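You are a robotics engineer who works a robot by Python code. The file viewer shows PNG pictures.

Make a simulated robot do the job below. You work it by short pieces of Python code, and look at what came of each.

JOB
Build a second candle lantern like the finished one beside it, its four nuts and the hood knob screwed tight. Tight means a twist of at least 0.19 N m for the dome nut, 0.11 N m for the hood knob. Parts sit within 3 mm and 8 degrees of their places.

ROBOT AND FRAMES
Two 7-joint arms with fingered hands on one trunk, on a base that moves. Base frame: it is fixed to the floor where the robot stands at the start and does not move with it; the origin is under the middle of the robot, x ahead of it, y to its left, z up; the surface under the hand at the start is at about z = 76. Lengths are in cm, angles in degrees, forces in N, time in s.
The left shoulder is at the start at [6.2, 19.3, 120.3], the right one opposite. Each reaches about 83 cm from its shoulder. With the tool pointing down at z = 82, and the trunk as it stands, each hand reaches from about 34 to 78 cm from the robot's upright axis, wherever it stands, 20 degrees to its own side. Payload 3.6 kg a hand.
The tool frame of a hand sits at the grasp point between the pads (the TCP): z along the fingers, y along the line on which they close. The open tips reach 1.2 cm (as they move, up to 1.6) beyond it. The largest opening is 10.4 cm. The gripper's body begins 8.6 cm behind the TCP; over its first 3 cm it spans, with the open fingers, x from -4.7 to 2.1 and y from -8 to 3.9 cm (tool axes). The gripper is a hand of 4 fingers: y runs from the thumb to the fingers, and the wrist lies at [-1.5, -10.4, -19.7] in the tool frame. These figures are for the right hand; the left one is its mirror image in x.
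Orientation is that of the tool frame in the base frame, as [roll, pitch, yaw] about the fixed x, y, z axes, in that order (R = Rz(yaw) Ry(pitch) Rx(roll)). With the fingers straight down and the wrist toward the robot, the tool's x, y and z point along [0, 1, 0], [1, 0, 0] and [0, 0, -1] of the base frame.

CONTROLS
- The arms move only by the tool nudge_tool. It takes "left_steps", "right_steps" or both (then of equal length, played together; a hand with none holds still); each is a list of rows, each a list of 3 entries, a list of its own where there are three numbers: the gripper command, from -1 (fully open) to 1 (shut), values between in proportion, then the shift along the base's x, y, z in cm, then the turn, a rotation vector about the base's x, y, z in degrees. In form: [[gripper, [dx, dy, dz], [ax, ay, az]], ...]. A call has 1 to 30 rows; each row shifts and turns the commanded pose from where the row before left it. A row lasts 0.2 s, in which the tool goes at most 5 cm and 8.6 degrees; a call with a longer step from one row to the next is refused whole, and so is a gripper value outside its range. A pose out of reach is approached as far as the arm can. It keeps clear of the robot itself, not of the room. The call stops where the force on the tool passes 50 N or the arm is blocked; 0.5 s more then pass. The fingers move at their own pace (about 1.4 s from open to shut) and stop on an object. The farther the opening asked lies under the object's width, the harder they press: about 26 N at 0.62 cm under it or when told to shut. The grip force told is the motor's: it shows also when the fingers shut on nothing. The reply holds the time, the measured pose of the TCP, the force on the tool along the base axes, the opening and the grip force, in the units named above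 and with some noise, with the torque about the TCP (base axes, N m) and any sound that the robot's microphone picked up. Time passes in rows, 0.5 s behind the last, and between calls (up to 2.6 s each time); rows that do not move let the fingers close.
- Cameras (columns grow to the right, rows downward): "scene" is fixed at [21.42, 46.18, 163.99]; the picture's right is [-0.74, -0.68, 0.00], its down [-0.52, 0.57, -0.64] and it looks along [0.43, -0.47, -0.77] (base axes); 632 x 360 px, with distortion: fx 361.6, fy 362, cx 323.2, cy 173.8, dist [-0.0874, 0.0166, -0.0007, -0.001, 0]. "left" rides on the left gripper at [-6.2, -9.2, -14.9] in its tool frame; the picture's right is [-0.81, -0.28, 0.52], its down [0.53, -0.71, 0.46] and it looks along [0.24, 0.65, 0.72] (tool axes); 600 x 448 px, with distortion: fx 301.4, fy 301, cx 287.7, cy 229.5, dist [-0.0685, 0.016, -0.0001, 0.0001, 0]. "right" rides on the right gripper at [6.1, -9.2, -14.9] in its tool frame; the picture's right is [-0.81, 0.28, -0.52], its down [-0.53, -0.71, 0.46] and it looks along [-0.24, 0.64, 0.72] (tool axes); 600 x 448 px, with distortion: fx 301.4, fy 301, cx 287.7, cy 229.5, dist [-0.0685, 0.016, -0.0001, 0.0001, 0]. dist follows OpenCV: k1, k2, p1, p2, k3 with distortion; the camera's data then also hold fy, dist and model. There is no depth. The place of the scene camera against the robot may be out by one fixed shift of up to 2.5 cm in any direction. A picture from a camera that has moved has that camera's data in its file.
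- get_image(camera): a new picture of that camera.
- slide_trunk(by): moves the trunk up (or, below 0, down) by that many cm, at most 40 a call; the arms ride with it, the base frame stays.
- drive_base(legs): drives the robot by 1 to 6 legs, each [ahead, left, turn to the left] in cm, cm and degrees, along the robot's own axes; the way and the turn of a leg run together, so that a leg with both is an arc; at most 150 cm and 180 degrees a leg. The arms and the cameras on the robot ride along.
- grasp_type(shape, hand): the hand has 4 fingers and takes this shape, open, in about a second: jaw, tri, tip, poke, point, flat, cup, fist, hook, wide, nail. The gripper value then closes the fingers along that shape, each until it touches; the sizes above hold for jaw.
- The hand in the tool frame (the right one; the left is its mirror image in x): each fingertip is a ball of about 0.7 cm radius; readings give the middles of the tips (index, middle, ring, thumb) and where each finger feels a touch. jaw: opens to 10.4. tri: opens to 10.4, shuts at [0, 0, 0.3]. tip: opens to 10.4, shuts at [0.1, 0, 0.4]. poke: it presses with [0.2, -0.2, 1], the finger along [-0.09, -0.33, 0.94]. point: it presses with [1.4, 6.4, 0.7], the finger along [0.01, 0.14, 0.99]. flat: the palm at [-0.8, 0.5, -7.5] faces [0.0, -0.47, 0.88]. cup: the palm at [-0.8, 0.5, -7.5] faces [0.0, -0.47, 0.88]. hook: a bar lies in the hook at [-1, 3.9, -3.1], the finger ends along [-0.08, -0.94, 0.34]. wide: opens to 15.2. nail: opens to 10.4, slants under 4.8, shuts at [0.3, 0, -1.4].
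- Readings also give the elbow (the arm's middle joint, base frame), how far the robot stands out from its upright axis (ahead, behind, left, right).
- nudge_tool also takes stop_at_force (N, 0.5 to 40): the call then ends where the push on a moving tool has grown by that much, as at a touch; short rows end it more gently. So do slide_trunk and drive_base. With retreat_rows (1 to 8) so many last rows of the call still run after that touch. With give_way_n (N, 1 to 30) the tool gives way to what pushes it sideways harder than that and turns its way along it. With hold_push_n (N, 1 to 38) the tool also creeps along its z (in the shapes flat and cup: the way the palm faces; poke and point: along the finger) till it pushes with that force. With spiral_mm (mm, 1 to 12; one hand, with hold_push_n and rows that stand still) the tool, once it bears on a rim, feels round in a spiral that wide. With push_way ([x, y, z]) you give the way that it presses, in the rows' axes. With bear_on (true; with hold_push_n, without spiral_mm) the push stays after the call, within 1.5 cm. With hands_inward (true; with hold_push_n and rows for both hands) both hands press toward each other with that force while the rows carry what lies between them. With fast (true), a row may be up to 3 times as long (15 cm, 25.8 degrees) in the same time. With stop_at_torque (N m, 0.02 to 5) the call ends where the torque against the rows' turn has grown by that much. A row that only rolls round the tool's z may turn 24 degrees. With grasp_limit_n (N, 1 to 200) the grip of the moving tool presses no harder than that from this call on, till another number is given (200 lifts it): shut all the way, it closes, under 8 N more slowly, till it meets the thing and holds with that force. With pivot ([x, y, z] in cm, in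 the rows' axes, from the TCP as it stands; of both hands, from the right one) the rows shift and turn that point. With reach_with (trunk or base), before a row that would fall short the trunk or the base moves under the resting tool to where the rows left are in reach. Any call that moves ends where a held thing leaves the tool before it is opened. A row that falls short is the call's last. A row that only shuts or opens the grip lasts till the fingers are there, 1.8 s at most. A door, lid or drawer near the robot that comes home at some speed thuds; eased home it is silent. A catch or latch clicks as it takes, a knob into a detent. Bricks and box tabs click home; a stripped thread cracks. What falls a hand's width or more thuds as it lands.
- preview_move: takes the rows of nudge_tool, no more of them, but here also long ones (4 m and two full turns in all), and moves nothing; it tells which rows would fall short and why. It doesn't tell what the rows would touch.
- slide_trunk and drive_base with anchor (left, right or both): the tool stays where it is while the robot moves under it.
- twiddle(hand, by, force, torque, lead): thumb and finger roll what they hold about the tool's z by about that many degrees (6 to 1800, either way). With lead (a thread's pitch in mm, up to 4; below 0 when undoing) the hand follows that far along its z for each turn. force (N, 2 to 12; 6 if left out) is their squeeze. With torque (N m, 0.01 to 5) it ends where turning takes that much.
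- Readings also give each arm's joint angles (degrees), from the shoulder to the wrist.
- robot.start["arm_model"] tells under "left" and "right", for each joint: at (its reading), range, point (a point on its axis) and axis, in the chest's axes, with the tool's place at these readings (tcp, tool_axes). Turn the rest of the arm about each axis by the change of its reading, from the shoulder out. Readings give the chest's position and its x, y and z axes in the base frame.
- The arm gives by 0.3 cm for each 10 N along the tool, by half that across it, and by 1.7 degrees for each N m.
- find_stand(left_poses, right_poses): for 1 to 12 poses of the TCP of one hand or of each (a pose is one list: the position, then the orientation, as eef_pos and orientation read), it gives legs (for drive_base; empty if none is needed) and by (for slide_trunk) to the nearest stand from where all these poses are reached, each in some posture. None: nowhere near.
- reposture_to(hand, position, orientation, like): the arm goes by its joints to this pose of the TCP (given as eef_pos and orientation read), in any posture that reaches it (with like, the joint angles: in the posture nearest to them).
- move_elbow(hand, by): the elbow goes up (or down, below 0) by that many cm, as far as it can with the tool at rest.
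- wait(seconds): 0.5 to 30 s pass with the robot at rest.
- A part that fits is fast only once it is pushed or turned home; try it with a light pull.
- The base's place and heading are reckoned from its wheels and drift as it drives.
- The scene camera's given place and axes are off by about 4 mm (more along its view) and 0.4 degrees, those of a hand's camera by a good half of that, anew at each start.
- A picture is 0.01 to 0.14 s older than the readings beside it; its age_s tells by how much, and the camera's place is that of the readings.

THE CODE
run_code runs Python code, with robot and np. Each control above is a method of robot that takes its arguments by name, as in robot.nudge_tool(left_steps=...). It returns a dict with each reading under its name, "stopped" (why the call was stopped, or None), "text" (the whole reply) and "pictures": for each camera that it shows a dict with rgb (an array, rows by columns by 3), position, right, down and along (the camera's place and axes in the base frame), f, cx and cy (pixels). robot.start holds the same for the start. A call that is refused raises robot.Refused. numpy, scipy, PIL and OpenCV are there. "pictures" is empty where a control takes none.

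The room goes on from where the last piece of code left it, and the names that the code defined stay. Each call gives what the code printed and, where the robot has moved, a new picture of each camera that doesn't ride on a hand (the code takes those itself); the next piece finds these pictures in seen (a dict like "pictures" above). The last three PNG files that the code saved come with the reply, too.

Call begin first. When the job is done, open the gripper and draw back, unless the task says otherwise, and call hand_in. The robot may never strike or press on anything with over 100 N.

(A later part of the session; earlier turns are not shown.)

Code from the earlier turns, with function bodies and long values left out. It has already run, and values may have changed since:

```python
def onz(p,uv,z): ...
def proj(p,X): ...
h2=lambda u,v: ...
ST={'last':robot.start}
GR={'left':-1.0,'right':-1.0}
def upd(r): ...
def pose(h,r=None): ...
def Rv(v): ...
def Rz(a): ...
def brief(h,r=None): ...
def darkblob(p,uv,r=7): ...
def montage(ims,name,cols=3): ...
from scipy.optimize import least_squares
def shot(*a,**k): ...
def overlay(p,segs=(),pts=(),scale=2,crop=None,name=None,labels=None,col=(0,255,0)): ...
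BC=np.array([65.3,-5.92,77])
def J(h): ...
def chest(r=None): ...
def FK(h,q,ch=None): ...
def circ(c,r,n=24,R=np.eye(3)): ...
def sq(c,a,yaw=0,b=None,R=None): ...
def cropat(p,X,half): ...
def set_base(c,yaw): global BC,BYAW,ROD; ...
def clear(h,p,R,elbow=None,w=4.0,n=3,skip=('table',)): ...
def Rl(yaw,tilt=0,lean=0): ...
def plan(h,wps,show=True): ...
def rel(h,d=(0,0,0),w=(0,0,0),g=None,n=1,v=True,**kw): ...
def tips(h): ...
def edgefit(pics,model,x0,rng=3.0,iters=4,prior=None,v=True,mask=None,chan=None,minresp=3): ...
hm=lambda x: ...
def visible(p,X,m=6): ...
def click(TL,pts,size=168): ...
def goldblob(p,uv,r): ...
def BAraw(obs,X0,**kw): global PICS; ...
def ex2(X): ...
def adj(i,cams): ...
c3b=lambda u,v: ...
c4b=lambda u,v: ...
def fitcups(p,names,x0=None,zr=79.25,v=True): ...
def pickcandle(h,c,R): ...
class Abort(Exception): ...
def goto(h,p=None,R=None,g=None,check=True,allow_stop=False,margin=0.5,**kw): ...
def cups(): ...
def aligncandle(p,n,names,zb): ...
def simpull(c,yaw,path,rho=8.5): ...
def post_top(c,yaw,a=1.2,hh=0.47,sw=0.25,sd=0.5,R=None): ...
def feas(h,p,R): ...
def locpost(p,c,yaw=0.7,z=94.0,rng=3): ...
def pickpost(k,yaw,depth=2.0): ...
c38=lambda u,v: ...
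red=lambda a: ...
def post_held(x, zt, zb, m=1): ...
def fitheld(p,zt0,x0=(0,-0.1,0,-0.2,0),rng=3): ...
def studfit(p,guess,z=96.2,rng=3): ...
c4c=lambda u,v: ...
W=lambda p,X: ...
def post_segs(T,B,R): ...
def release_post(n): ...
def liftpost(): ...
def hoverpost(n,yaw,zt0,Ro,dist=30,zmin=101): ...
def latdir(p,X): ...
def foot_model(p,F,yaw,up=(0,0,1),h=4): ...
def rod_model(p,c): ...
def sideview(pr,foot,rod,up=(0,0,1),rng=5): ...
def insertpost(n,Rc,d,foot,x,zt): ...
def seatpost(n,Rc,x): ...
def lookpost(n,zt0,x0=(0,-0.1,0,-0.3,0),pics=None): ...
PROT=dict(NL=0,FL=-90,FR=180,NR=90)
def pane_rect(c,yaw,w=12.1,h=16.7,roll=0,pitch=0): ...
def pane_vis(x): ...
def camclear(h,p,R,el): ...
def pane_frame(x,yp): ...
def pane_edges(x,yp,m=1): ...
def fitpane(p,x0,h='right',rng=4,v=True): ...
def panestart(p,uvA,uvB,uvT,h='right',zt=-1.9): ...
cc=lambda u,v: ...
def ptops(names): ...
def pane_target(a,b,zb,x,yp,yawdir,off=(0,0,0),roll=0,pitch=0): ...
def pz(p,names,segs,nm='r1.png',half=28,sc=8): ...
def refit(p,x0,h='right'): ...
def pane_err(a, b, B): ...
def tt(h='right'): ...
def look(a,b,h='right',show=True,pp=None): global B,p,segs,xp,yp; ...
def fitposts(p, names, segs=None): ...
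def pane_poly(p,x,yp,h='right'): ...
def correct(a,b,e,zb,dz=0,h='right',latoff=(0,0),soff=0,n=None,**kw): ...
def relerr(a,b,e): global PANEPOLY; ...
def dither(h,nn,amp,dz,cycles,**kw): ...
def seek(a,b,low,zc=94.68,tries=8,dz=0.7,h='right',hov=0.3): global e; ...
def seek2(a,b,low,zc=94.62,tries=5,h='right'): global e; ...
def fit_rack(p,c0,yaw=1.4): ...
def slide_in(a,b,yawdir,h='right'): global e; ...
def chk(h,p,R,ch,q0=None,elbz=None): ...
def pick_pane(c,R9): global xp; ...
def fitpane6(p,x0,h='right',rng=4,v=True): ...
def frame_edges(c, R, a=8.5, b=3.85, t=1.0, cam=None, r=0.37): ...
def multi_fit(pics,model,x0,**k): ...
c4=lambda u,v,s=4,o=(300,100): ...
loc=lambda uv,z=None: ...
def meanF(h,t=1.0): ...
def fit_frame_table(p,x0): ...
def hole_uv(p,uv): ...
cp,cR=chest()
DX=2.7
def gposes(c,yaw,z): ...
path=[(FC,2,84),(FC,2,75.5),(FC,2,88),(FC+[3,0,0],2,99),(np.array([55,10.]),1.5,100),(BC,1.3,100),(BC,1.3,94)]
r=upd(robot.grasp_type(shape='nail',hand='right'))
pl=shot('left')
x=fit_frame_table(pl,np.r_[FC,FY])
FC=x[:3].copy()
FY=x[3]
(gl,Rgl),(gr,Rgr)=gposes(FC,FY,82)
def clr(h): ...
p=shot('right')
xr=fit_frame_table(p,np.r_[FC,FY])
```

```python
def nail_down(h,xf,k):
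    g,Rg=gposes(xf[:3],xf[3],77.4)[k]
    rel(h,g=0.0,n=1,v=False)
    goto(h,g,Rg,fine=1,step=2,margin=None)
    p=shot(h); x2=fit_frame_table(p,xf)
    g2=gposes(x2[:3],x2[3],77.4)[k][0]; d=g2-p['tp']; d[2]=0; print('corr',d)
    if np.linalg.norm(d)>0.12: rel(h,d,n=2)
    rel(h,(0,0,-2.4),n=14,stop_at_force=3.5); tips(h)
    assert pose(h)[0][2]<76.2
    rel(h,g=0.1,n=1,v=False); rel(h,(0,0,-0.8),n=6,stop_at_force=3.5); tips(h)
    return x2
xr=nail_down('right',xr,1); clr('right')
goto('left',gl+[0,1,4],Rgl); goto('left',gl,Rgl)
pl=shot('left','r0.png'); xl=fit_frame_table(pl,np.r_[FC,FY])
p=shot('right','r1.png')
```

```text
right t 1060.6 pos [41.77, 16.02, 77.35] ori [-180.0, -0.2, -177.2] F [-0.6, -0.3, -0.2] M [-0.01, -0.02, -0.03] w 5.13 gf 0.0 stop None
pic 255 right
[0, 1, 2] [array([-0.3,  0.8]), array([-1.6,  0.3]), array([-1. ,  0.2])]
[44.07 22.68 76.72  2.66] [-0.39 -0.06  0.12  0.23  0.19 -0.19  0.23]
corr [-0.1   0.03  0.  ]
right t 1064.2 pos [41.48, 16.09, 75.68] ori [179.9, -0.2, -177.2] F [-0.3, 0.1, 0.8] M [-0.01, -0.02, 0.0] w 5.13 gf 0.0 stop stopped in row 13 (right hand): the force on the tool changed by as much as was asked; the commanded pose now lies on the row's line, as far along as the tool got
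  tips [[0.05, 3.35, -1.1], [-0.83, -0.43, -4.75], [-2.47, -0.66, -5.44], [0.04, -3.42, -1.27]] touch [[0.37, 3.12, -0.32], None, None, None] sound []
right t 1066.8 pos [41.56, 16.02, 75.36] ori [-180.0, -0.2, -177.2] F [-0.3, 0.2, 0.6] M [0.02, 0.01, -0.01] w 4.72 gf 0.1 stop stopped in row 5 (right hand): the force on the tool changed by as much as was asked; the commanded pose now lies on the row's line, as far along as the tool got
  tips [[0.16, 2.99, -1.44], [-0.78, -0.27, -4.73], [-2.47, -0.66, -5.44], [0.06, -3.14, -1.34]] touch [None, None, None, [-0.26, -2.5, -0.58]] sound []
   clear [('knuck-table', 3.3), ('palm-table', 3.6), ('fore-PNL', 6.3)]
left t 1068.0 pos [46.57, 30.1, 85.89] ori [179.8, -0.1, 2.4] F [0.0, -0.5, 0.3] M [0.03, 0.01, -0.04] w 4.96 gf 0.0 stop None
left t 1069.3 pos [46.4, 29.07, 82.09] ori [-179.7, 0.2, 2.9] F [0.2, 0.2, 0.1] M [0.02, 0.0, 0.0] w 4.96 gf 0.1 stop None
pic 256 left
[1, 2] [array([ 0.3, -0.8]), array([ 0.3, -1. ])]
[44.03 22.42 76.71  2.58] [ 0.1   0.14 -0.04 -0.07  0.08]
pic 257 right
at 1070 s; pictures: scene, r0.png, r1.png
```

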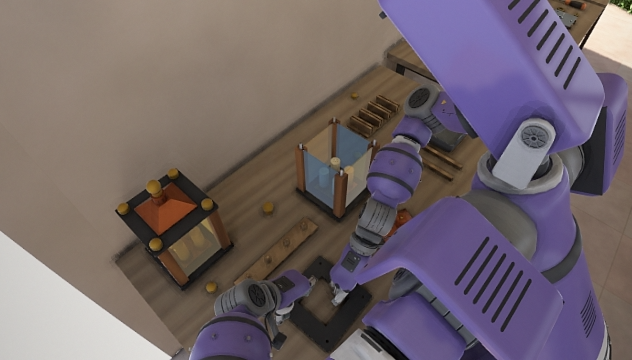

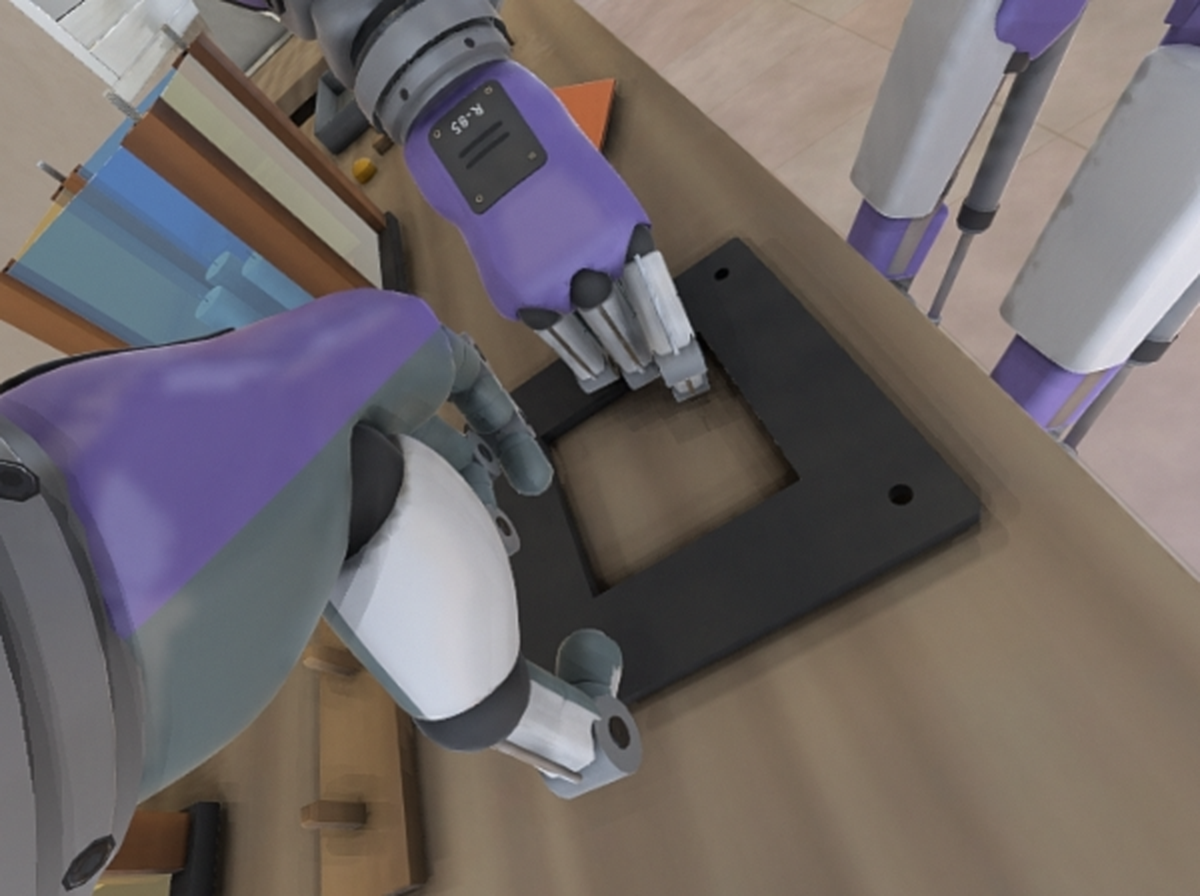

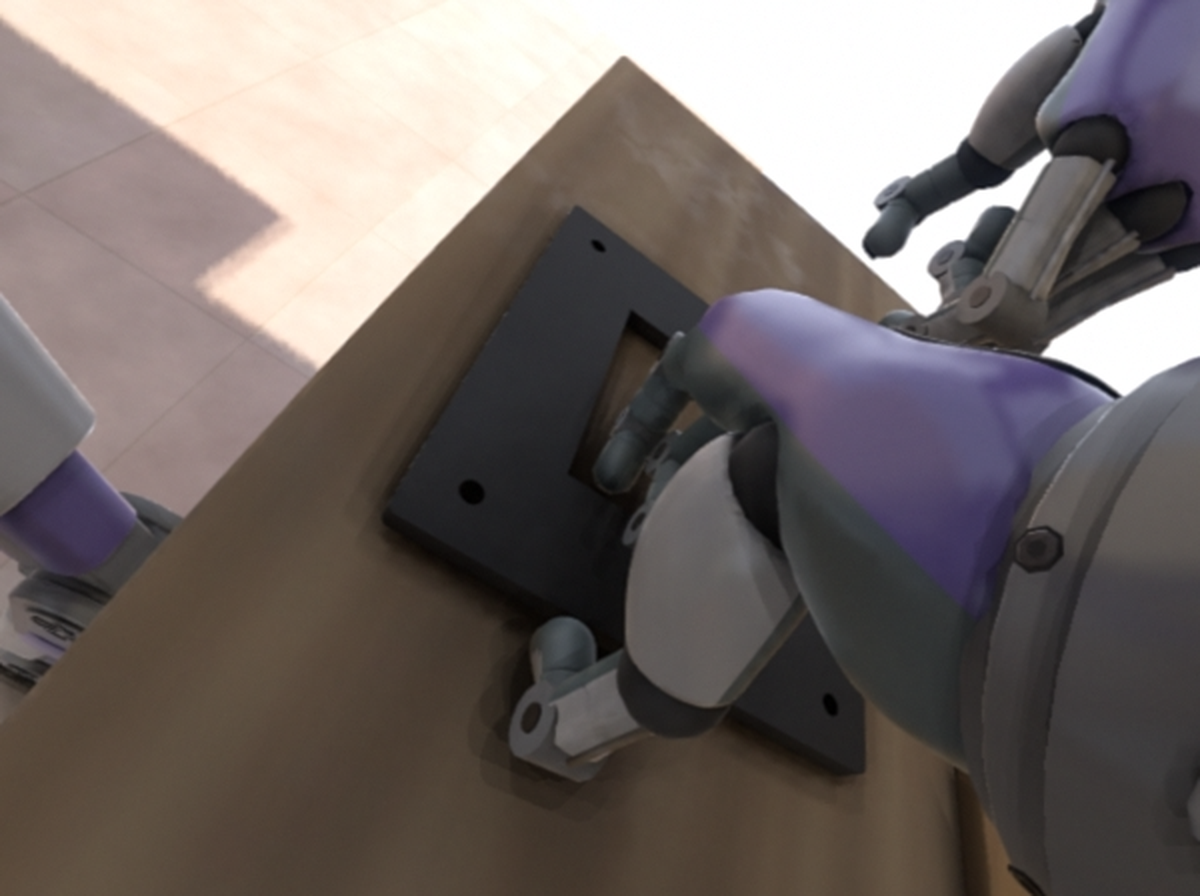

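```python
xl=nail_down('left',xl,0)
brief('right')
rel('left',g=1,n=7,grasp_limit_n=16,hold_push_n=3); tips('left')
rel('right',g=1,n=7,grasp_limit_n=16,hold_push_n=3); tips('right')
def both(dl,dr=None,wl=(0,0,0),wr=None,n=1,v=True,**kw):
    dr=dl if dr is None else dr; wr=wl if wr is None else wr
    f=lambda h,d,w:[[GR[h],(np.array(d,float)/n).tolist(),(np.array(w,float)/n).tolist()]]*n
    r=upd(robot.nudge_tool(left_steps=f('left',dl,wl),right_steps=f('right',dr,wr),**kw))
    if r['stopped']: print('STOP',r['stopped'])
    if v: st2()
    return r
def st2(t=0.8):
    r=upd(robot.wait(seconds=t)); a,b=pose('left')[0],pose('right')[0]
    Fl,Fr=np.array(r['left_mean force']),np.array(r['right_mean force'])
    print('L',a,'R',b,'d',a-b,'Fl',Fl,'Fr',Fr,'w',r['left_gripper_width'],r['right_gripper_width'])
    tz=lambda h:[t[2] if t is not None else None for t in (r.get(h+'_touch') or [None]*4)]
    print('     touch z',tz('left'),tz('right'), r.get('sound') or '')
    return Fl,Fr
st2()
both((0,0,1.5),n=5)
pl=shot('left','r0.png'); p=shot('right','r1.png')
```

```text
left t 1073.3 pos [46.41, 29.11, 77.31] ori [179.9, -0.1, 2.3] F [0.1, -0.1, 0.1] M [-0.02, 0.02, 0.01] w 5.13 gf 0.0 stop None
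pic 258 left
[1, 2] [array([1. , 1.2]), array([1.9, 1.7])]
[44.01 22.56 76.68  2.66] [-0.18 -0.24  0.06  0.11 -0.19]
corr [-0.    0.07  0.  ]
left t 1076.8 pos [46.25, 28.99, 75.66] ori [179.8, -0.1, 2.3] F [-0.1, -0.3, 2.4] M [-0.05, -0.01, 0.02] w 5.14 gf 0.0 stop stopped in row 12 (left hand): the force on the tool changed by as much as was asked; the commanded pose now lies on the row's line, as far along as the tool got
  tips [[0.07, 3.23, -1.14], [0.84, -0.34, -4.8], [2.5, -0.74, -5.59], [-0.02, -3.37, -1.19]] touch [[-0.39, 3.08, -0.29], None, None, None] sound []
left t 1078.9 pos [46.23, 29.02, 75.53] ori [179.9, -0.1, 2.3] F [-0.5, -0.7, 0.2] M [-0.02, 0.0, 0.0] w 4.67 gf 0.1 stop stopped in row 4 (left hand): the force on the tool changed by as much as was asked; the commanded pose now lies on the row's line, as far along as the tool got
  tips [[-0.06, 3.11, -1.49], [0.9, -0.41, -4.68], [2.54, -0.66, -5.54], [-0.14, -3.14, -1.4]] touch None sound []
right t 1078.9 pos [41.56, 16.02, 75.35] ori [-180.0, -0.2, -177.2] F [-0.4, 0.5, 0.3] M [0.0, 0.0, 0.01] w 4.65 gf 0.0 stop stopped in row 4 (left hand): the force on the tool changed by as much as was asked; the commanded pose now lies on the row's line, as far along as the tool got
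left t 1081.5 pos [46.39, 29.03, 75.38] ori [179.9, -0.1, 2.3] F [-0.6, 0.2, 4.0] M [0.0, 0.04, 0.01] w 3.46 gf 15.7 stop None
  tips [[-0.21, 2.39, -1.32], [0.97, -0.27, -5.72], [2.49, -0.56, -6.64], [-0.18, -2.55, -1.54]] touch [[0.03, 1.96, -1.15], None, None, [-0.02, -2.12, -0.99]] sound []
right t 1084.1 pos [41.53, 15.96, 75.36] ori [-180.0, -0.1, -177.3] F [1.0, -2.5, 2.6] M [-0.04, -0.02, -0.01] w 3.35 gf 16.8 stop None
  tips [[0.21, 2.31, -1.46], [-0.82, -0.33, -5.76], [-2.52, -0.51, -6.59], [0.13, -2.7, -1.4]] touch [[-0.03, 1.86, -1.1], None, None, [-0.08, -2.06, -1.01]] sound []
L [46.39 29.04 75.39] R [41.53 15.96 75.36] d [ 4.86 13.08  0.03] Fl [-0.32  0.53  2.91] Fr [ 1.3  -2.51  2.9 ] w 3.46 3.35
     touch z [-1.08, None, None, -1.0] [-1.18, None, None, -0.94] 
L [46.34 28.97 76.55] R [41.57 16.26 76.69] d [ 4.77 12.71 -0.14] Fl [ 0.43  2.09 -1.9 ] Fr [-0.79 -1.97 -1.91] w 3.35 3.34
     touch z [-1.15, None, None, -1.06] [-1.12, None, None, -0.98] 
pic 259 left
pic 260 right
at 1088 s; pictures: scene, r0.png, r1.png
```

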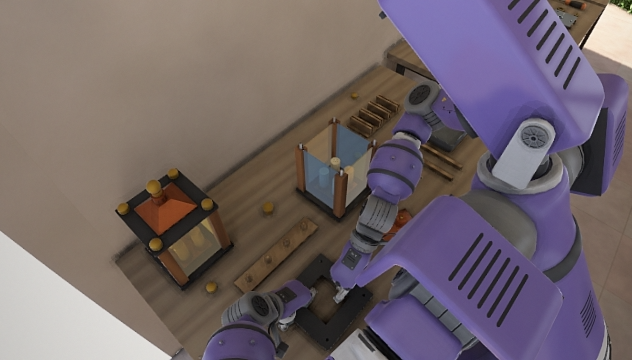

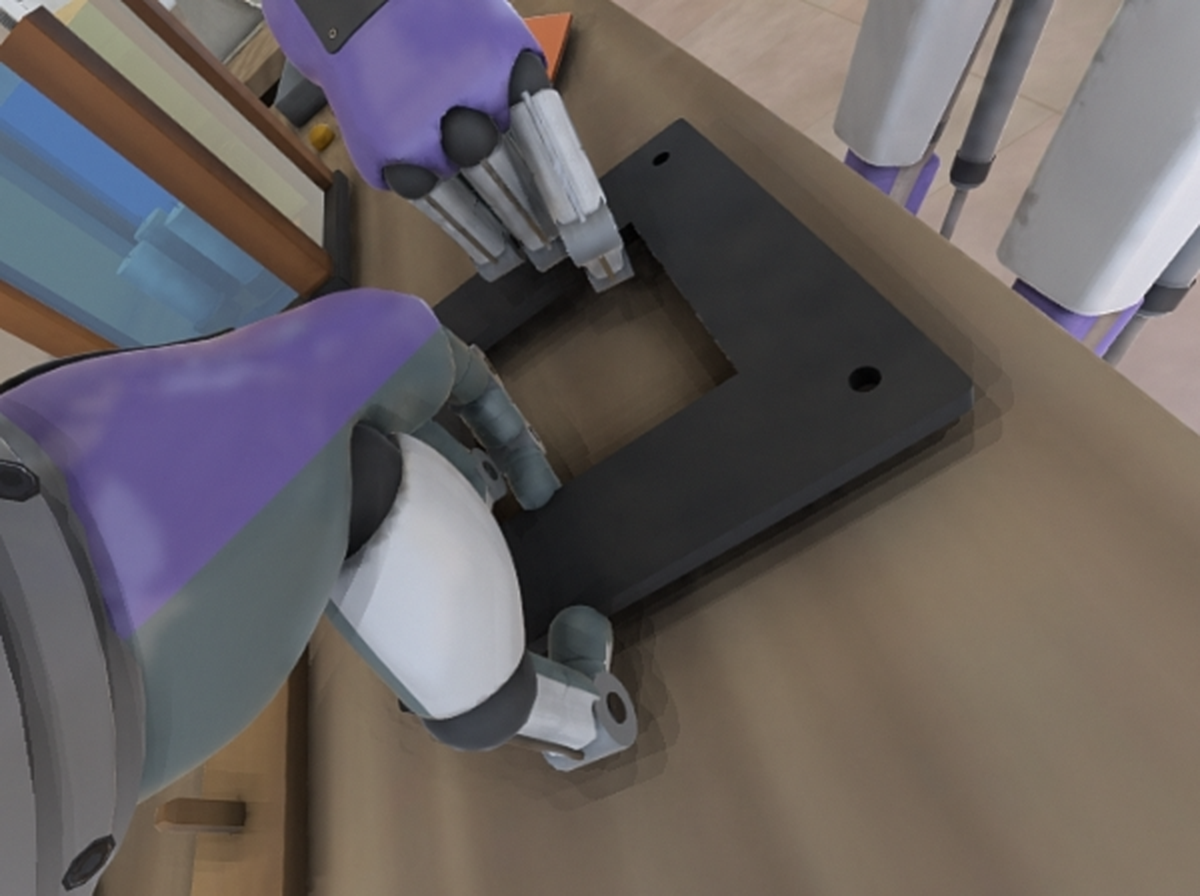

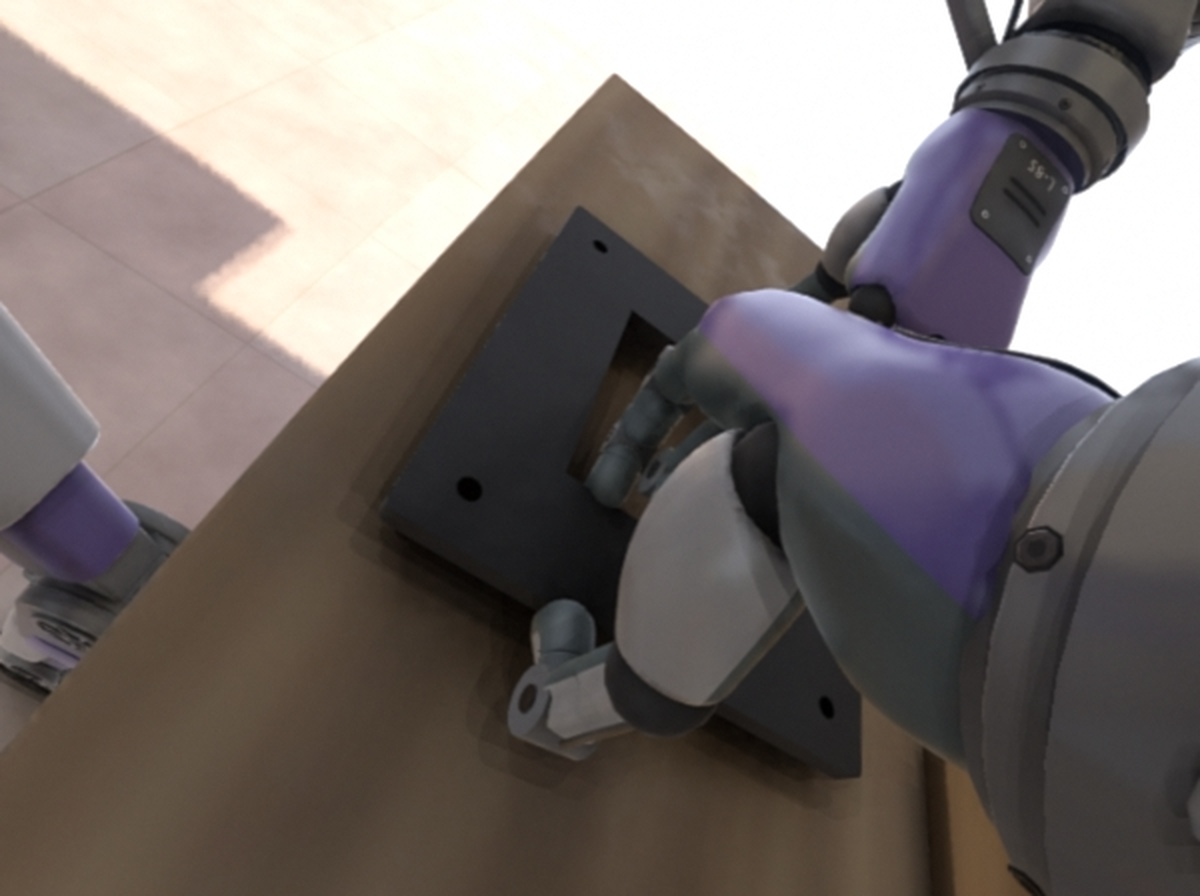

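```python
def holes_now():
    global pl,p
    pl=shot('left',wait=False); p=shot('right',wait=False)
    out=[]
    for q,key in ((pl,'l'),(p,'r')):
        new=[darkblob(q,u,r=10) for u in HU[key]]
        print(key,[None if a is None else np.round(a-b,1).tolist() for a,b in zip(new,HU0[key])])
        HU[key]=[b if a is None else a for a,b in zip(new,HU[key])]
HU={'l':[darkblob(pl,h2(864,379),r=10),darkblob(pl,h2(661,158),r=8)],'r':[darkblob(p,h2(469,489),r=10),darkblob(p,h2(600,246),r=8),darkblob(p,h2(826,707),r=8)]}
import copy; HU0=copy.deepcopy(HU); print(HU)
def pv2(steps):
    r=robot.preview_move(left_steps=[[1,list(map(float,d)),[0,0,0]] for d in steps],right_steps=[[1,list(map(float,d)),[0,0,0]] for d in steps]); print(r['text'].split('\n')[0][:500])
pv2([(0,0,6),(1,0,6),(2,0,6),(2,-1,6),(5,-8,0),(5,-9,0),(5.7,-9.8,0),(0,0,-6)])
both((0,0.08,1.5),(0,-0.08,1.5),n=3); holes_now()
both((0,0,4),n=6); holes_now()
```

```text
{'l': [array([432.08, 188.56]), array([330.06,  78.92])], 'r': [array([234.3 , 244.17]), array([299.68, 122.81]), array([412.91, 353.26])]}
every row is in reach
L [46.2  29.04 78.16] R [41.56 15.99 78.08] d [ 4.64 13.05  0.08] Fl [-0.33 -1.05 -2.35] Fr [ 0.27  0.97 -2.12] w 3.35 3.34
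     touch z [-1.09, None, None, -0.92] [-0.97, None, None, -1.07] 
pic 261 left
pic 262 right
l [[-0.7, -1.9], [-1.6, 1.7]]
r [[-0.3, 0.7], [-1.7, -0.5], [1.4, -2.1]]
L [46.41 29.18 82.3 ] R [41.37 16.08 82.41] d [ 5.04 13.1  -0.11] Fl [-0.64 -0.59 -2.12] Fr [ 1.02  0.93 -2.09] w 3.35 3.33
     touch z [-1.11, None, None, -1.03] [-1.08, None, None, -1.11] 
pic 263 left
pic 264 right
l [[-0.5, -1.4], [-0.8, 0.6]]
r [[0.8, -0.9], [-0.9, 0.1], [1.0, -1.4]]
at 1092 s; pictures: scene
```

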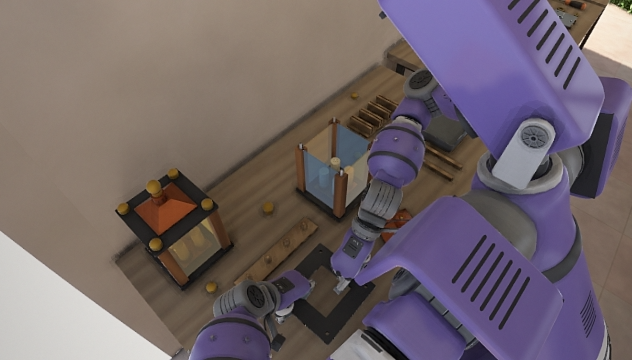

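```python
def carry(d,n):
    r=both(d,n=n,v=False,stop_at_force=9); assert not r['stopped']
    Fl,Fr=st2()
    assert Fl[2]+Fr[2]<-2.5
    fi=(Fl-Fr)/2; fi[2]=0
    if np.linalg.norm(fi)>2.0:
        both(fi*0.04,-fi*0.04,n=1)
for d in [(1,0,6),(1.5,0,6),(2,0,7)]:
    carry(d,7); clr('right')
holes_now()
c=(pose('left')[0]+pose('right')[0])/2
D=np.r_[BC[:2]-c[:2],0]; print(D)
for i in range(4):
    carry(D/4,8)
holes_now(); clr('left'); clr('right')
overlay(pl,ptops(['NL','FL','FR','NR']),name='r0.png'); overlay(p,ptops(['NL','FL','FR','NR']),name='r1.png');
```

```text
L [47.28 29.1  88.26] R [42.55 15.94 88.32] d [ 4.73 13.16 -0.06] Fl [-1.24 -3.23 -2.21] Fr [ 1.24  2.9  -2.15] w 3.34 3.34
     touch z [-1.09, None, None, -1.0] [-1.0, None, None, -1.02] 
L [47.3  29.08 88.44] R [42.47 15.84 88.16] d [ 4.83 13.24  0.28] Fl [ 0.67  1.4  -2.52] Fr [-0.67 -1.51 -1.97] w 3.3 3.33
     touch z [-1.13, None, None, -1.0] [-1.15, None, None, -1.03] 
   clear [('fore-rodNL', 12.0), ('fore-rodNR', 12.2), ('fore-PNL', 12.5)]
L [48.8  29.13 94.32] R [43.92 16.   94.25] d [ 4.88 13.13  0.07] Fl [ 0.85  1.94 -2.17] Fr [-0.94 -1.79 -2.33] w 3.32 3.33
     touch z [-1.05, None, None, -1.0] [-1.15, None, None, -0.97] 
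L [48.81 29.12 94.35] R [44.02 15.92 94.44] d [ 4.79 13.2  -0.09] Fl [ 0.18 -0.34 -2.65] Fr [-0.26  0.31 -2.12] w 3.32 3.34
     touch z [-1.12, None, None, -0.96] [-1.07, None, None, -1.03] 
   clear [('thumb-PNL', 15.0), ('palm-PNL', 15.0), ('palm-rodNL', 15.2)]
L [ 50.79  29.15 101.22] R [ 46.1   16.03 101.28] d [ 4.69 13.12 -0.06] Fl [ 0.98  0.81 -2.19] Fr [-1.03 -1.04 -2.19] w 3.32 3.34
     touch z [-1.08, None, None, -1.04] [-1.13, None, None, -0.98] 
   clear [('thumb-PNL', 15.7), ('thumb-rodNL', 16.2), ('thumb-paneL', 17.1)]
pic 265 left
pic 266 right
l [[-0.6, -1.2], [-2.4, 1.7]]
r [[0.1, -0.5], [-3.2, -0.2], [1.4, -3.4]]
[ 16.3  -27.85   0.  ]
L [ 54.89  22.23 101.36] R [ 50.09   9.14 101.35] d [ 4.8  13.09  0.01] Fl [ 0.71  2.15 -2.38] Fr [-0.72 -2.06 -2.26] w 3.32 3.34
     touch z [-1.07, None, None, -1.0] [-1.12, None, None, -0.94] 
L [ 54.87  22.12 101.32] R [ 50.12   9.14 101.38] d [ 4.75 12.98 -0.06] Fl [ 0.05  0.43 -2.27] Fr [-0.07 -0.48 -2.33] w 3.32 3.34
     touch z [-1.12, None, None, -1.09] [-1.17, None, None, -0.98] 
L [ 58.91  15.2  101.08] R [ 54.02   2.01 101.15] d [ 4.89 13.19 -0.07] Fl [-0.69 -0.68 -2.49] Fr [ 0.63  0.58 -2.09] w 3.32 3.38
     touch z [-1.14, None, None, -0.99] [-1.16, None, None, -0.92] 
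L [ 62.97   8.2  101.43] R [ 58.21  -4.95 101.3 ] d [ 4.76 13.15  0.13] Fl [-0.3  -0.16 -2.16] Fr [ 0.28  0.28 -2.27] w 3.33 3.36
     touch z [-1.09, None, None, -1.03] [-1.01, None, None, -0.91] 
L [ 67.04   1.4  101.33] R [ 62.27 -11.79 101.35] d [ 4.77 13.19 -0.02] Fl [-1.42 -2.73 -2.19] Fr [ 1.29  2.68 -2.26] w 3.36 3.36
     touch z [-1.17, None, None, -1.0] [-1.14, None, None, -0.98] 
L [ 67.1    1.4  101.43] R [ 62.31 -11.75 101.24] d [ 4.79 13.15  0.19] Fl [ 0.35  2.14 -1.99] Fr [-0.49 -2.58 -2.23] w 3.35 3.32
     touch z [-1.13, None, None, -0.96] [-1.08, None, None, -0.88] 
pic 267 left
pic 268 right
l [[-1.0, 1.8], [-0.5, 3.3]]
r [[0.4, 0.1], [-1.9, 1.1], [3.3, -2.5]]
   clear [('thumb-rodFL', 7.3), ('index-rodFL', 7.5), ('thumb-paneL', 7.9)]
   clear [('thumb-rodNR', 7.1), ('index-rodNR', 7.4), ('thumb-paneR', 7.7)]
at 1127 s; pictures: scene, r0.png, r1.png
```

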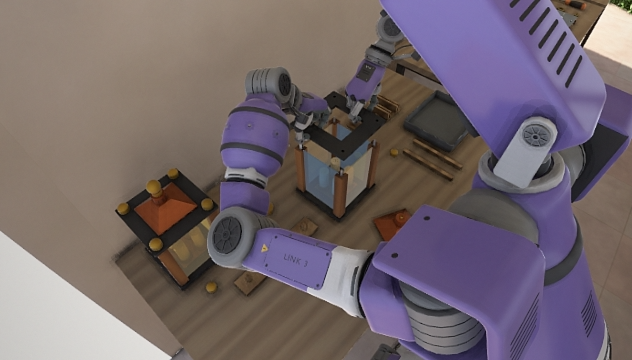

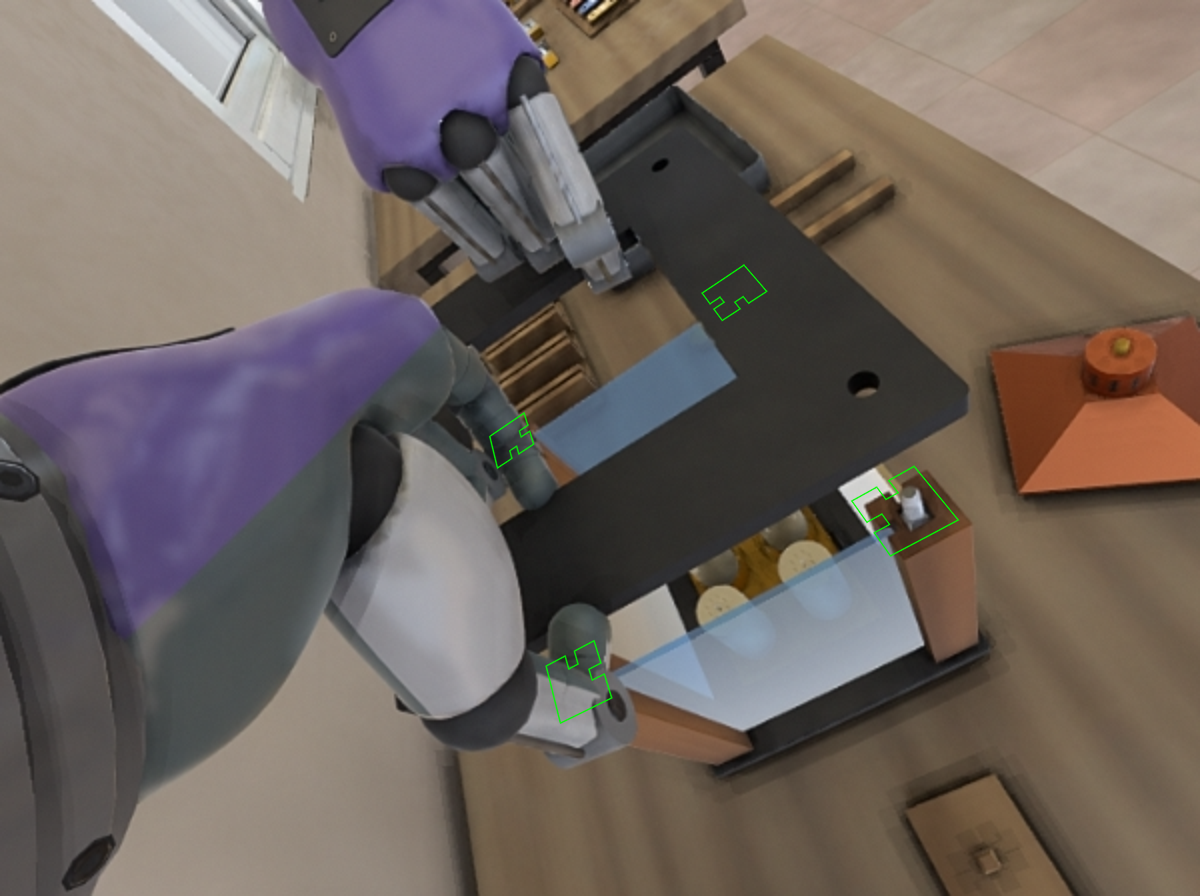

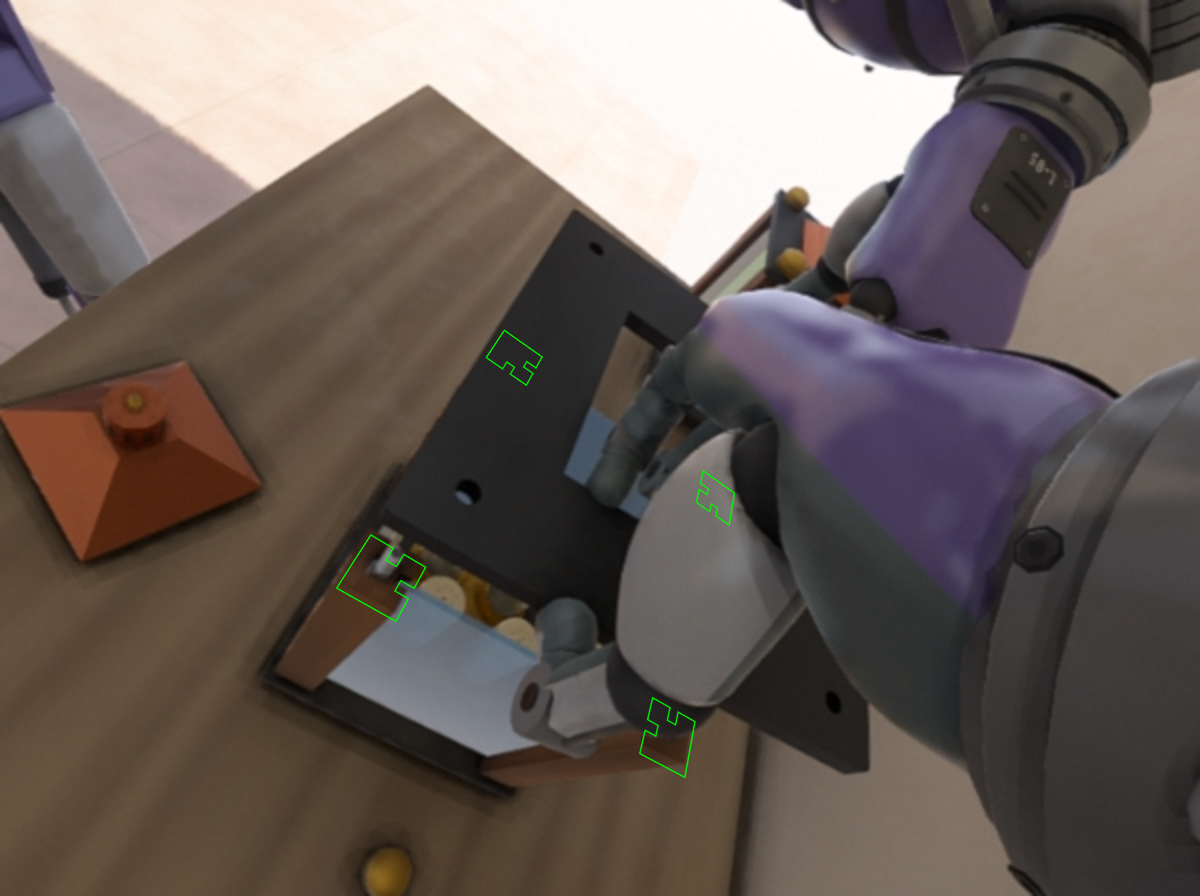

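```python
from matplotlib.path import Path if False else None
```

```text
Traceback (most recent call last):
  File "code177", line 1
    from matplotlib.path import Path if False else None
                                     ^^
SyntaxError: invalid syntax
at 1127 s; pictures: none, as the robot has not moved
```

```python
FT=0.8
def frame_R(x): return Rz(x[3])@Rv([x[4],x[5],0])
def frame_model(x,h):
    c=x[:3];R=frame_R(x); m=1 if h=='left' else -1
    f=lambda X:c+(np.array(X,float)*[1,m,1])@R.T
    a,b=8.5,4.5
    out=[f([[-a,-7.8,0],[-a,7.8,0]]), f([[-7.9,a,-FT],[-0.5 if h=='left' else -5.2,a,-FT]]), f([[-b,-1,0],[-b,4.2,0]]), f([[-4.2,b,0],[1.0 if h=='left' else -3.8,b,0]])]
    out+= [circ(f([-6.8,6.8,0]),0.39,n=8,R=R)[::-1]][0:1]
    out+= [circ(f([-6.8,-6.8,0]),0.39,n=8,R=R)]
    if h=='left': out+=[f([[-7.9,-a,0],[-5.5,-a,0]])]
    else: out+=[circ(f([6.8,6.8,0]),0.39,n=8,R=R),f([[2.5,a,-FT],[7.9,a,-FT]]),f([[-7.9,-a,0],[-1.5,-a,0]]),f([[a,5.5,0],[a,7.9,0]])]
    return out
def fit_frame(q,x0,rng=5,v=True):
    h=q['cam']; x=np.array(x0,float)
    for rg in (rng,2.5):
        x=edgefit([q],lambda x:frame_model(x,h),x,rng=rg,iters=5,prior=[1,1,.3,3,2,2],v=(v and rg==2.5),minresp=2)
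    return x
XF={}
for q,k in ((pl,0),(p,1)):
    h=q['cam']; c0=q['tp']-Rz(2.6)@([2.35,6.5,0] if k==0 else [-2.45,-6.6,0])+[0,0,1.3]
    XF[h]=fit_frame(q,np.r_[c0,2.6,0,0]); print(h,XF[h],XF[h][:3]-q['tp'])
def stud_model(c,cam,r=0.3,z0=94.9,z1=96.2):
    d=cam[:2]-c[:2]; d/=np.linalg.norm(d); n=np.array([-d[1],d[0]])
    a0=np.arctan2(-d[1],-d[0]); a=a0+np.linspace(-1.3,1.3,6)
    return [np.array([np.r_[c[:2]+s*r*n,z0],np.r_[c[:2]+s*r*n,z1-0.15]]) for s in (1,-1)]+[np.c_[c[0]+(r-.04)*np.cos(a),c[1]+(r-.04)*np.sin(a),0*a+z1]]
ims=[]
for q,n in ((pl,'NL'),(p,'NR')):
    x=np.zeros(3)
    for rg in (7,2.5):
        x=edgefit([q],lambda x:post_top(np.r_[ROD[n][:2]+x[:2],94.58],BYAW+PROT[n]+x[2],1.2,.425,.23,.57)[:1],x,rng=rg,iters=5,prior=[.5,.5,2],minresp=2)
    c=ROD[n]+np.r_[x[:2],0]
    ims.append(overlay(q,frame_model(XF[q['cam']],q['cam'])+stud_model(c,q['position'])+post_top(np.r_[c[:2],94.58],BYAW+PROT[n]+x[2],1.2,.425,.23,.57)[:1],scale=7,crop=cropat(q,ROD[n]+[0,0,2],60)))
montage(ims,'r0.png',cols=2)
overlay(pl,frame_model(XF['left'],'left'),name='r1.png');overlay(p,frame_model(XF['right'],'right'),name='r2.png');
```

```text
fit [ 64.977  -5.164 102.727   2.661  -1.072  -1.432] n [114] med res 0.12
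left [ 64.98  -5.16 102.73   2.66  -1.07  -1.43] [-2.12 -6.56  1.3 ]
fit [ 64.16   -5.372 102.9     4.467  -0.939   2.625] n [68] med res 0.15
right [ 64.16  -5.37 102.9    4.47  -0.94   2.63] [1.85 6.38 1.66]
fit [ 0.122  0.347 -0.101] n [24] med res 0.14
fit [ 0.123  0.348 -0.038] n [24] med res 0.12
fit [-0.205  0.241  0.259] n [27] med res 0.15
fit [-0.204  0.241  0.275] n [26] med res 0.16
at 1127 s; pictures: r0.png, r1.png, r2.png
```

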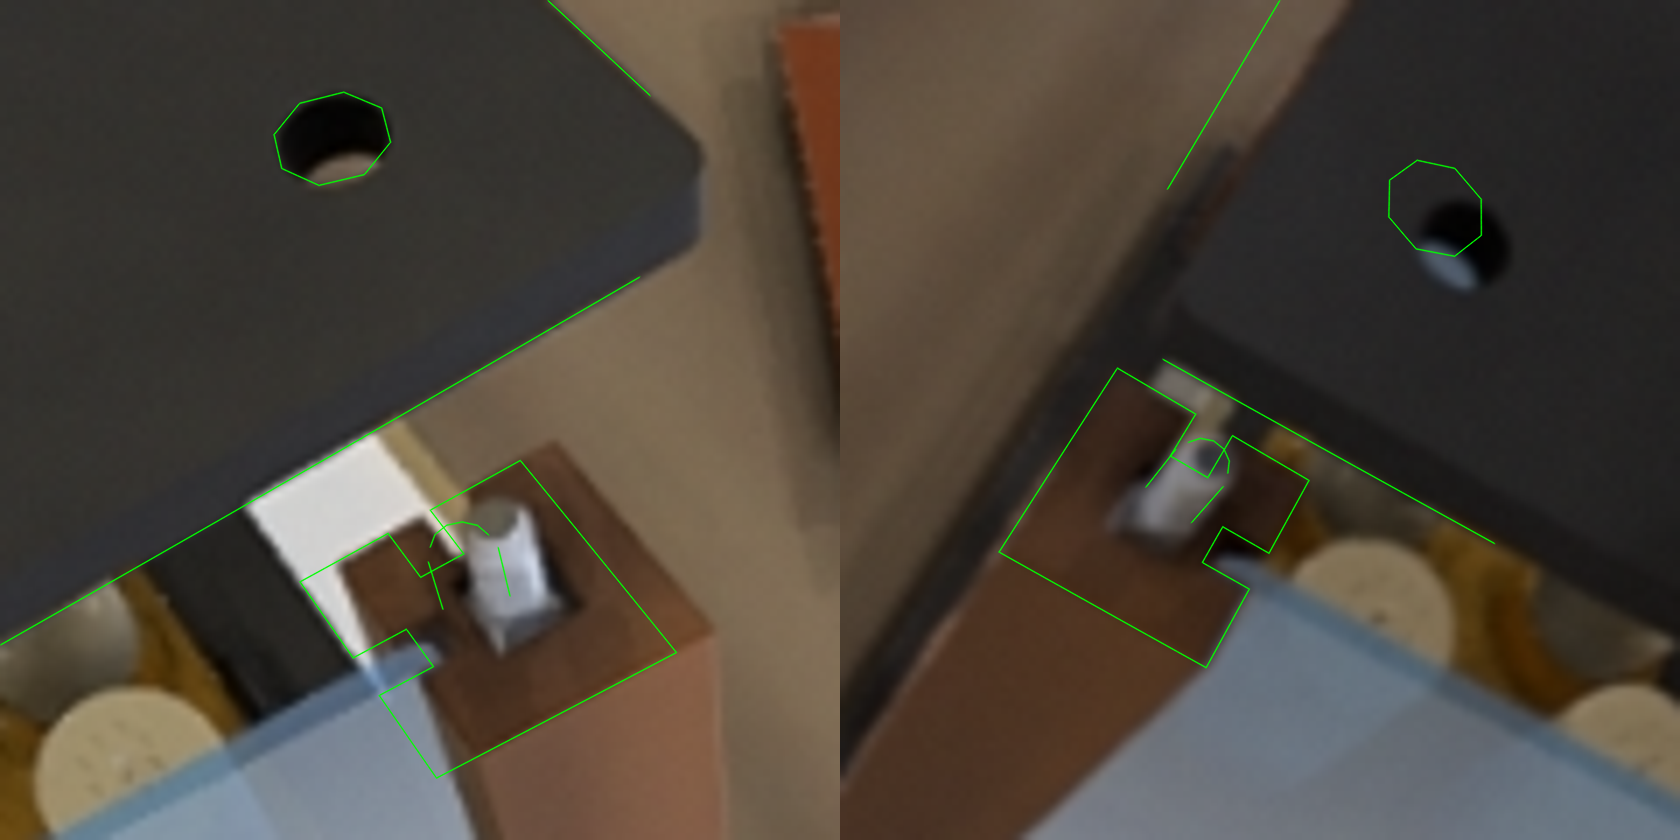

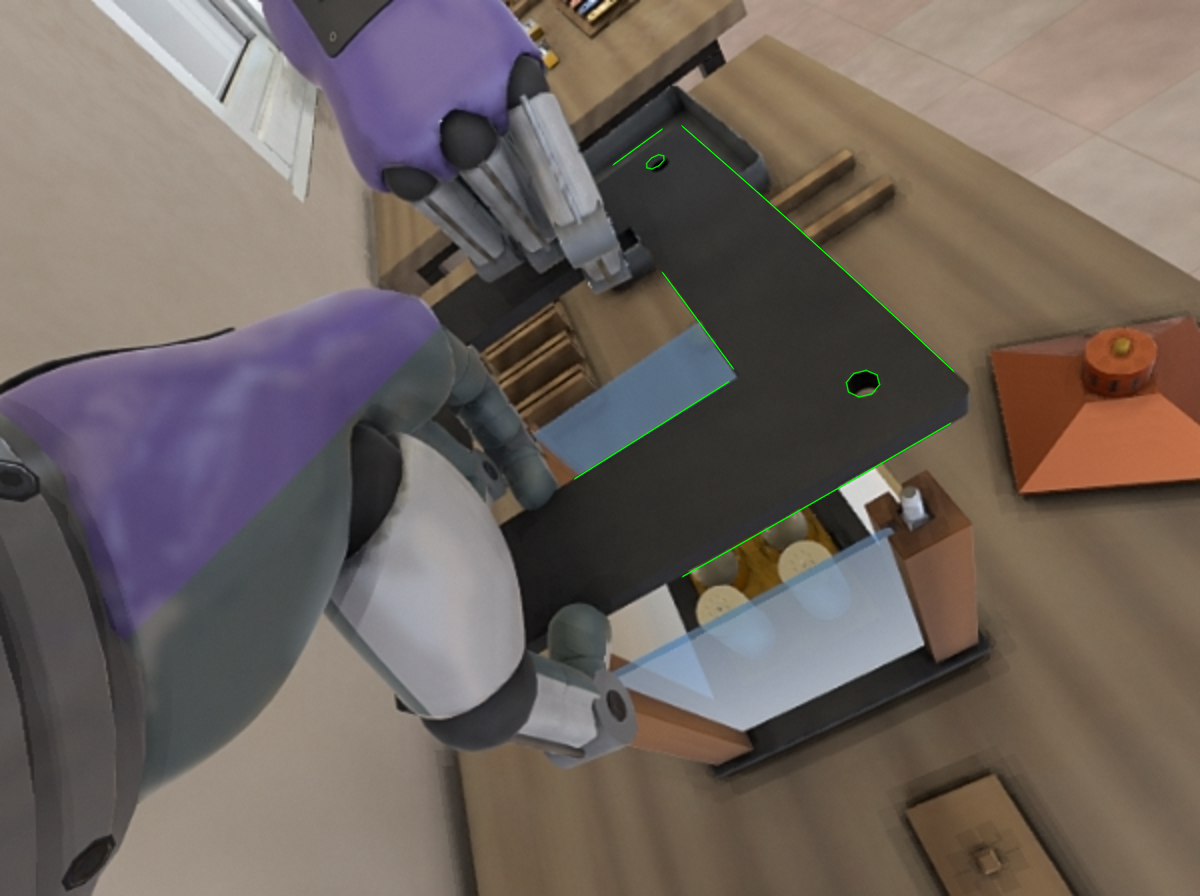

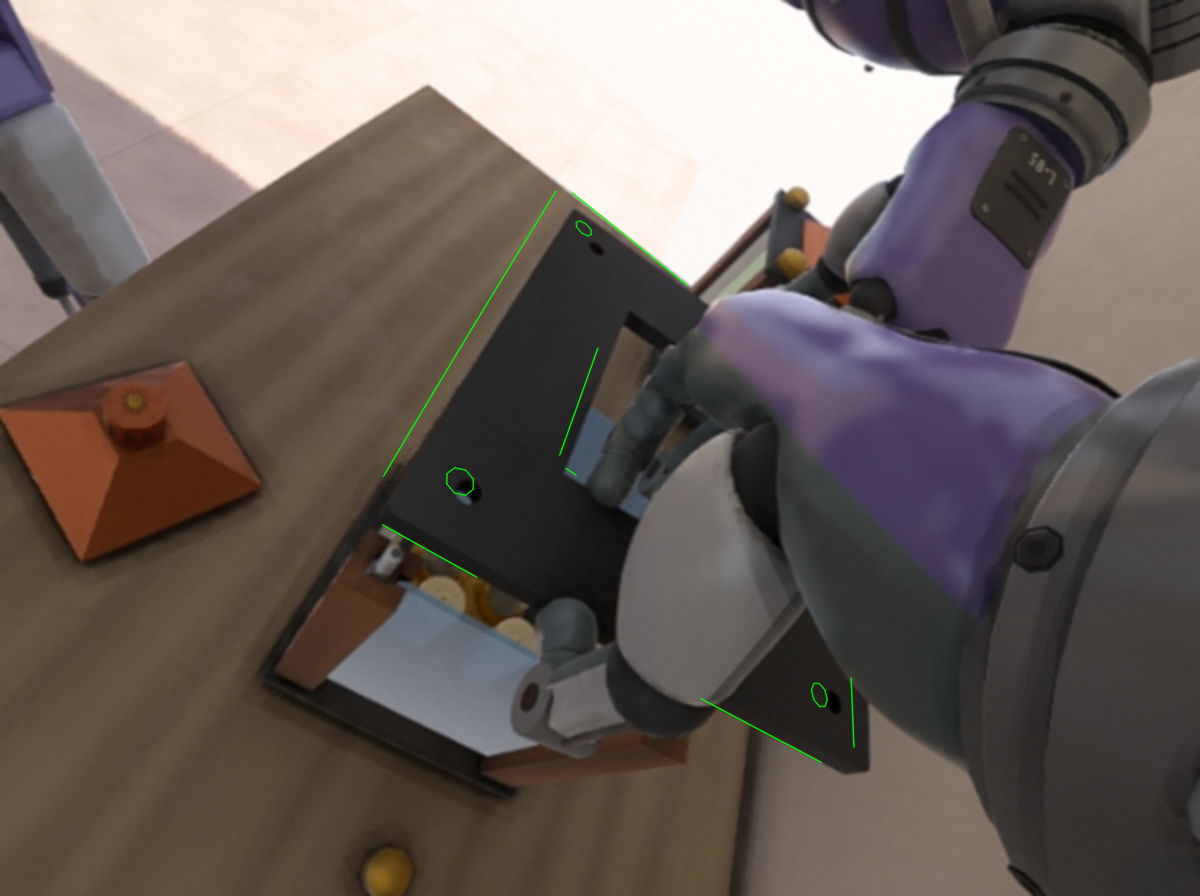

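```python
HL={'left':np.array([[-6.8,6.8,0],[-6.8,-6.8,0]]),'right':np.array([[-6.8,-6.8,0],[-6.8,6.8,0],[6.8,-6.8,0]])}
def frame_init(q):
    h=q['cam']; uv=np.array(HU[h[0]]); z0=q['tp'][2]+1.3
    s=least_squares(lambda x:np.r_[(proj(q,x[:3]+HL[h]@frame_R(x).T)-uv).ravel(),(x[2]-z0)*5,x[4:]*0.7],np.r_[BC[:2],z0,2,0,0]); return s.x
for q in (pl,p):
    h=q['cam']; x0=frame_init(q); print(x0); XF[h]=fit_frame(q,x0,rng=3.5); print(h,XF[h],XF[h][:3]-q['tp'])
SD={}; ims=[]
def fit_post(q,n,c0):
    x=np.zeros(3)
    def mod(x):
        c=np.r_[c0[:2]+x[:2],94.58]; return post_top(c,BYAW+PROT[n]+x[2],1.2,.425,.23,.57)[:1]
    x=edgefit([q],mod,x,rng=3,iters=5,prior=[.3,.3,2],minresp=2)
    return c0[:2]+x[:2],x[2],mod(x)
for q,n,uv in ((pl,'NL',(493,519)),(p,'NR',(369,458))):
    cr=cropat(q,ROD[n]+[0,0,2],60); c=onz(q,c4(*uv,s=7,o=cr[:2]),96.2); 
    cp_,yw,sg_=fit_post(q,n,c); print(n,'tip',c,'post',cp_,yw)
    SD[n]=c
    h=q['cam']; hole=XF[h][:3]+frame_R(XF[h])@HL[h][0]; print('  hole',hole,'need',c[:2]-hole[:2],cp_-hole[:2])
    ims.append(overlay(q,frame_model(XF[h],h)+stud_model(c,q['position'])+sg_,scale=7,crop=cr))
montage(ims,'r0.png',cols=2)
montage([overlay(pl,frame_model(XF['left'],'left'),crop=(200,40,520,400),scale=2.5),overlay(p,frame_model(XF['right'],'right'),crop=(130,40,450,400),scale=2.5)],'r1.png',cols=2)
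```

```text
[ 64.96  -5.06 102.67   2.18   0.77  -0.33]
fit [ 64.968  -5.159 102.619   2.112   0.393  -0.878] n [123] med res 0.11
left [ 64.97  -5.16 102.62   2.11   0.39  -0.88] [-2.13 -6.56  1.19]
[ 64.85  -5.19 102.66   2.38  -0.85  -0.86]
fit [ 64.849  -5.161 102.644   2.247  -0.2    -1.736] n [135] med res 0.09
right [ 64.85  -5.16 102.64   2.25  -0.2   -1.74] [2.54 6.59 1.4 ]
fit [-0.017  0.091  0.619] n [28] med res 0.07
NL tip [57.55  1.63 96.2 ] post [57.53  1.72] 0.6190519295025358
  hole [ 57.92   1.39 102.56] need [-0.38  0.25] [-0.39  0.34]
fit [-0.025 -0.073  0.257] n [27] med res 0.14
NR tip [ 57.93 -11.9   96.2 ] post [ 57.9  -11.97] 0.2573077227312098
  hole [ 58.32 -12.22 102.46] need [-0.4   0.32] [-0.42  0.25]
at 1127 s; pictures: r0.png, r1.png
```

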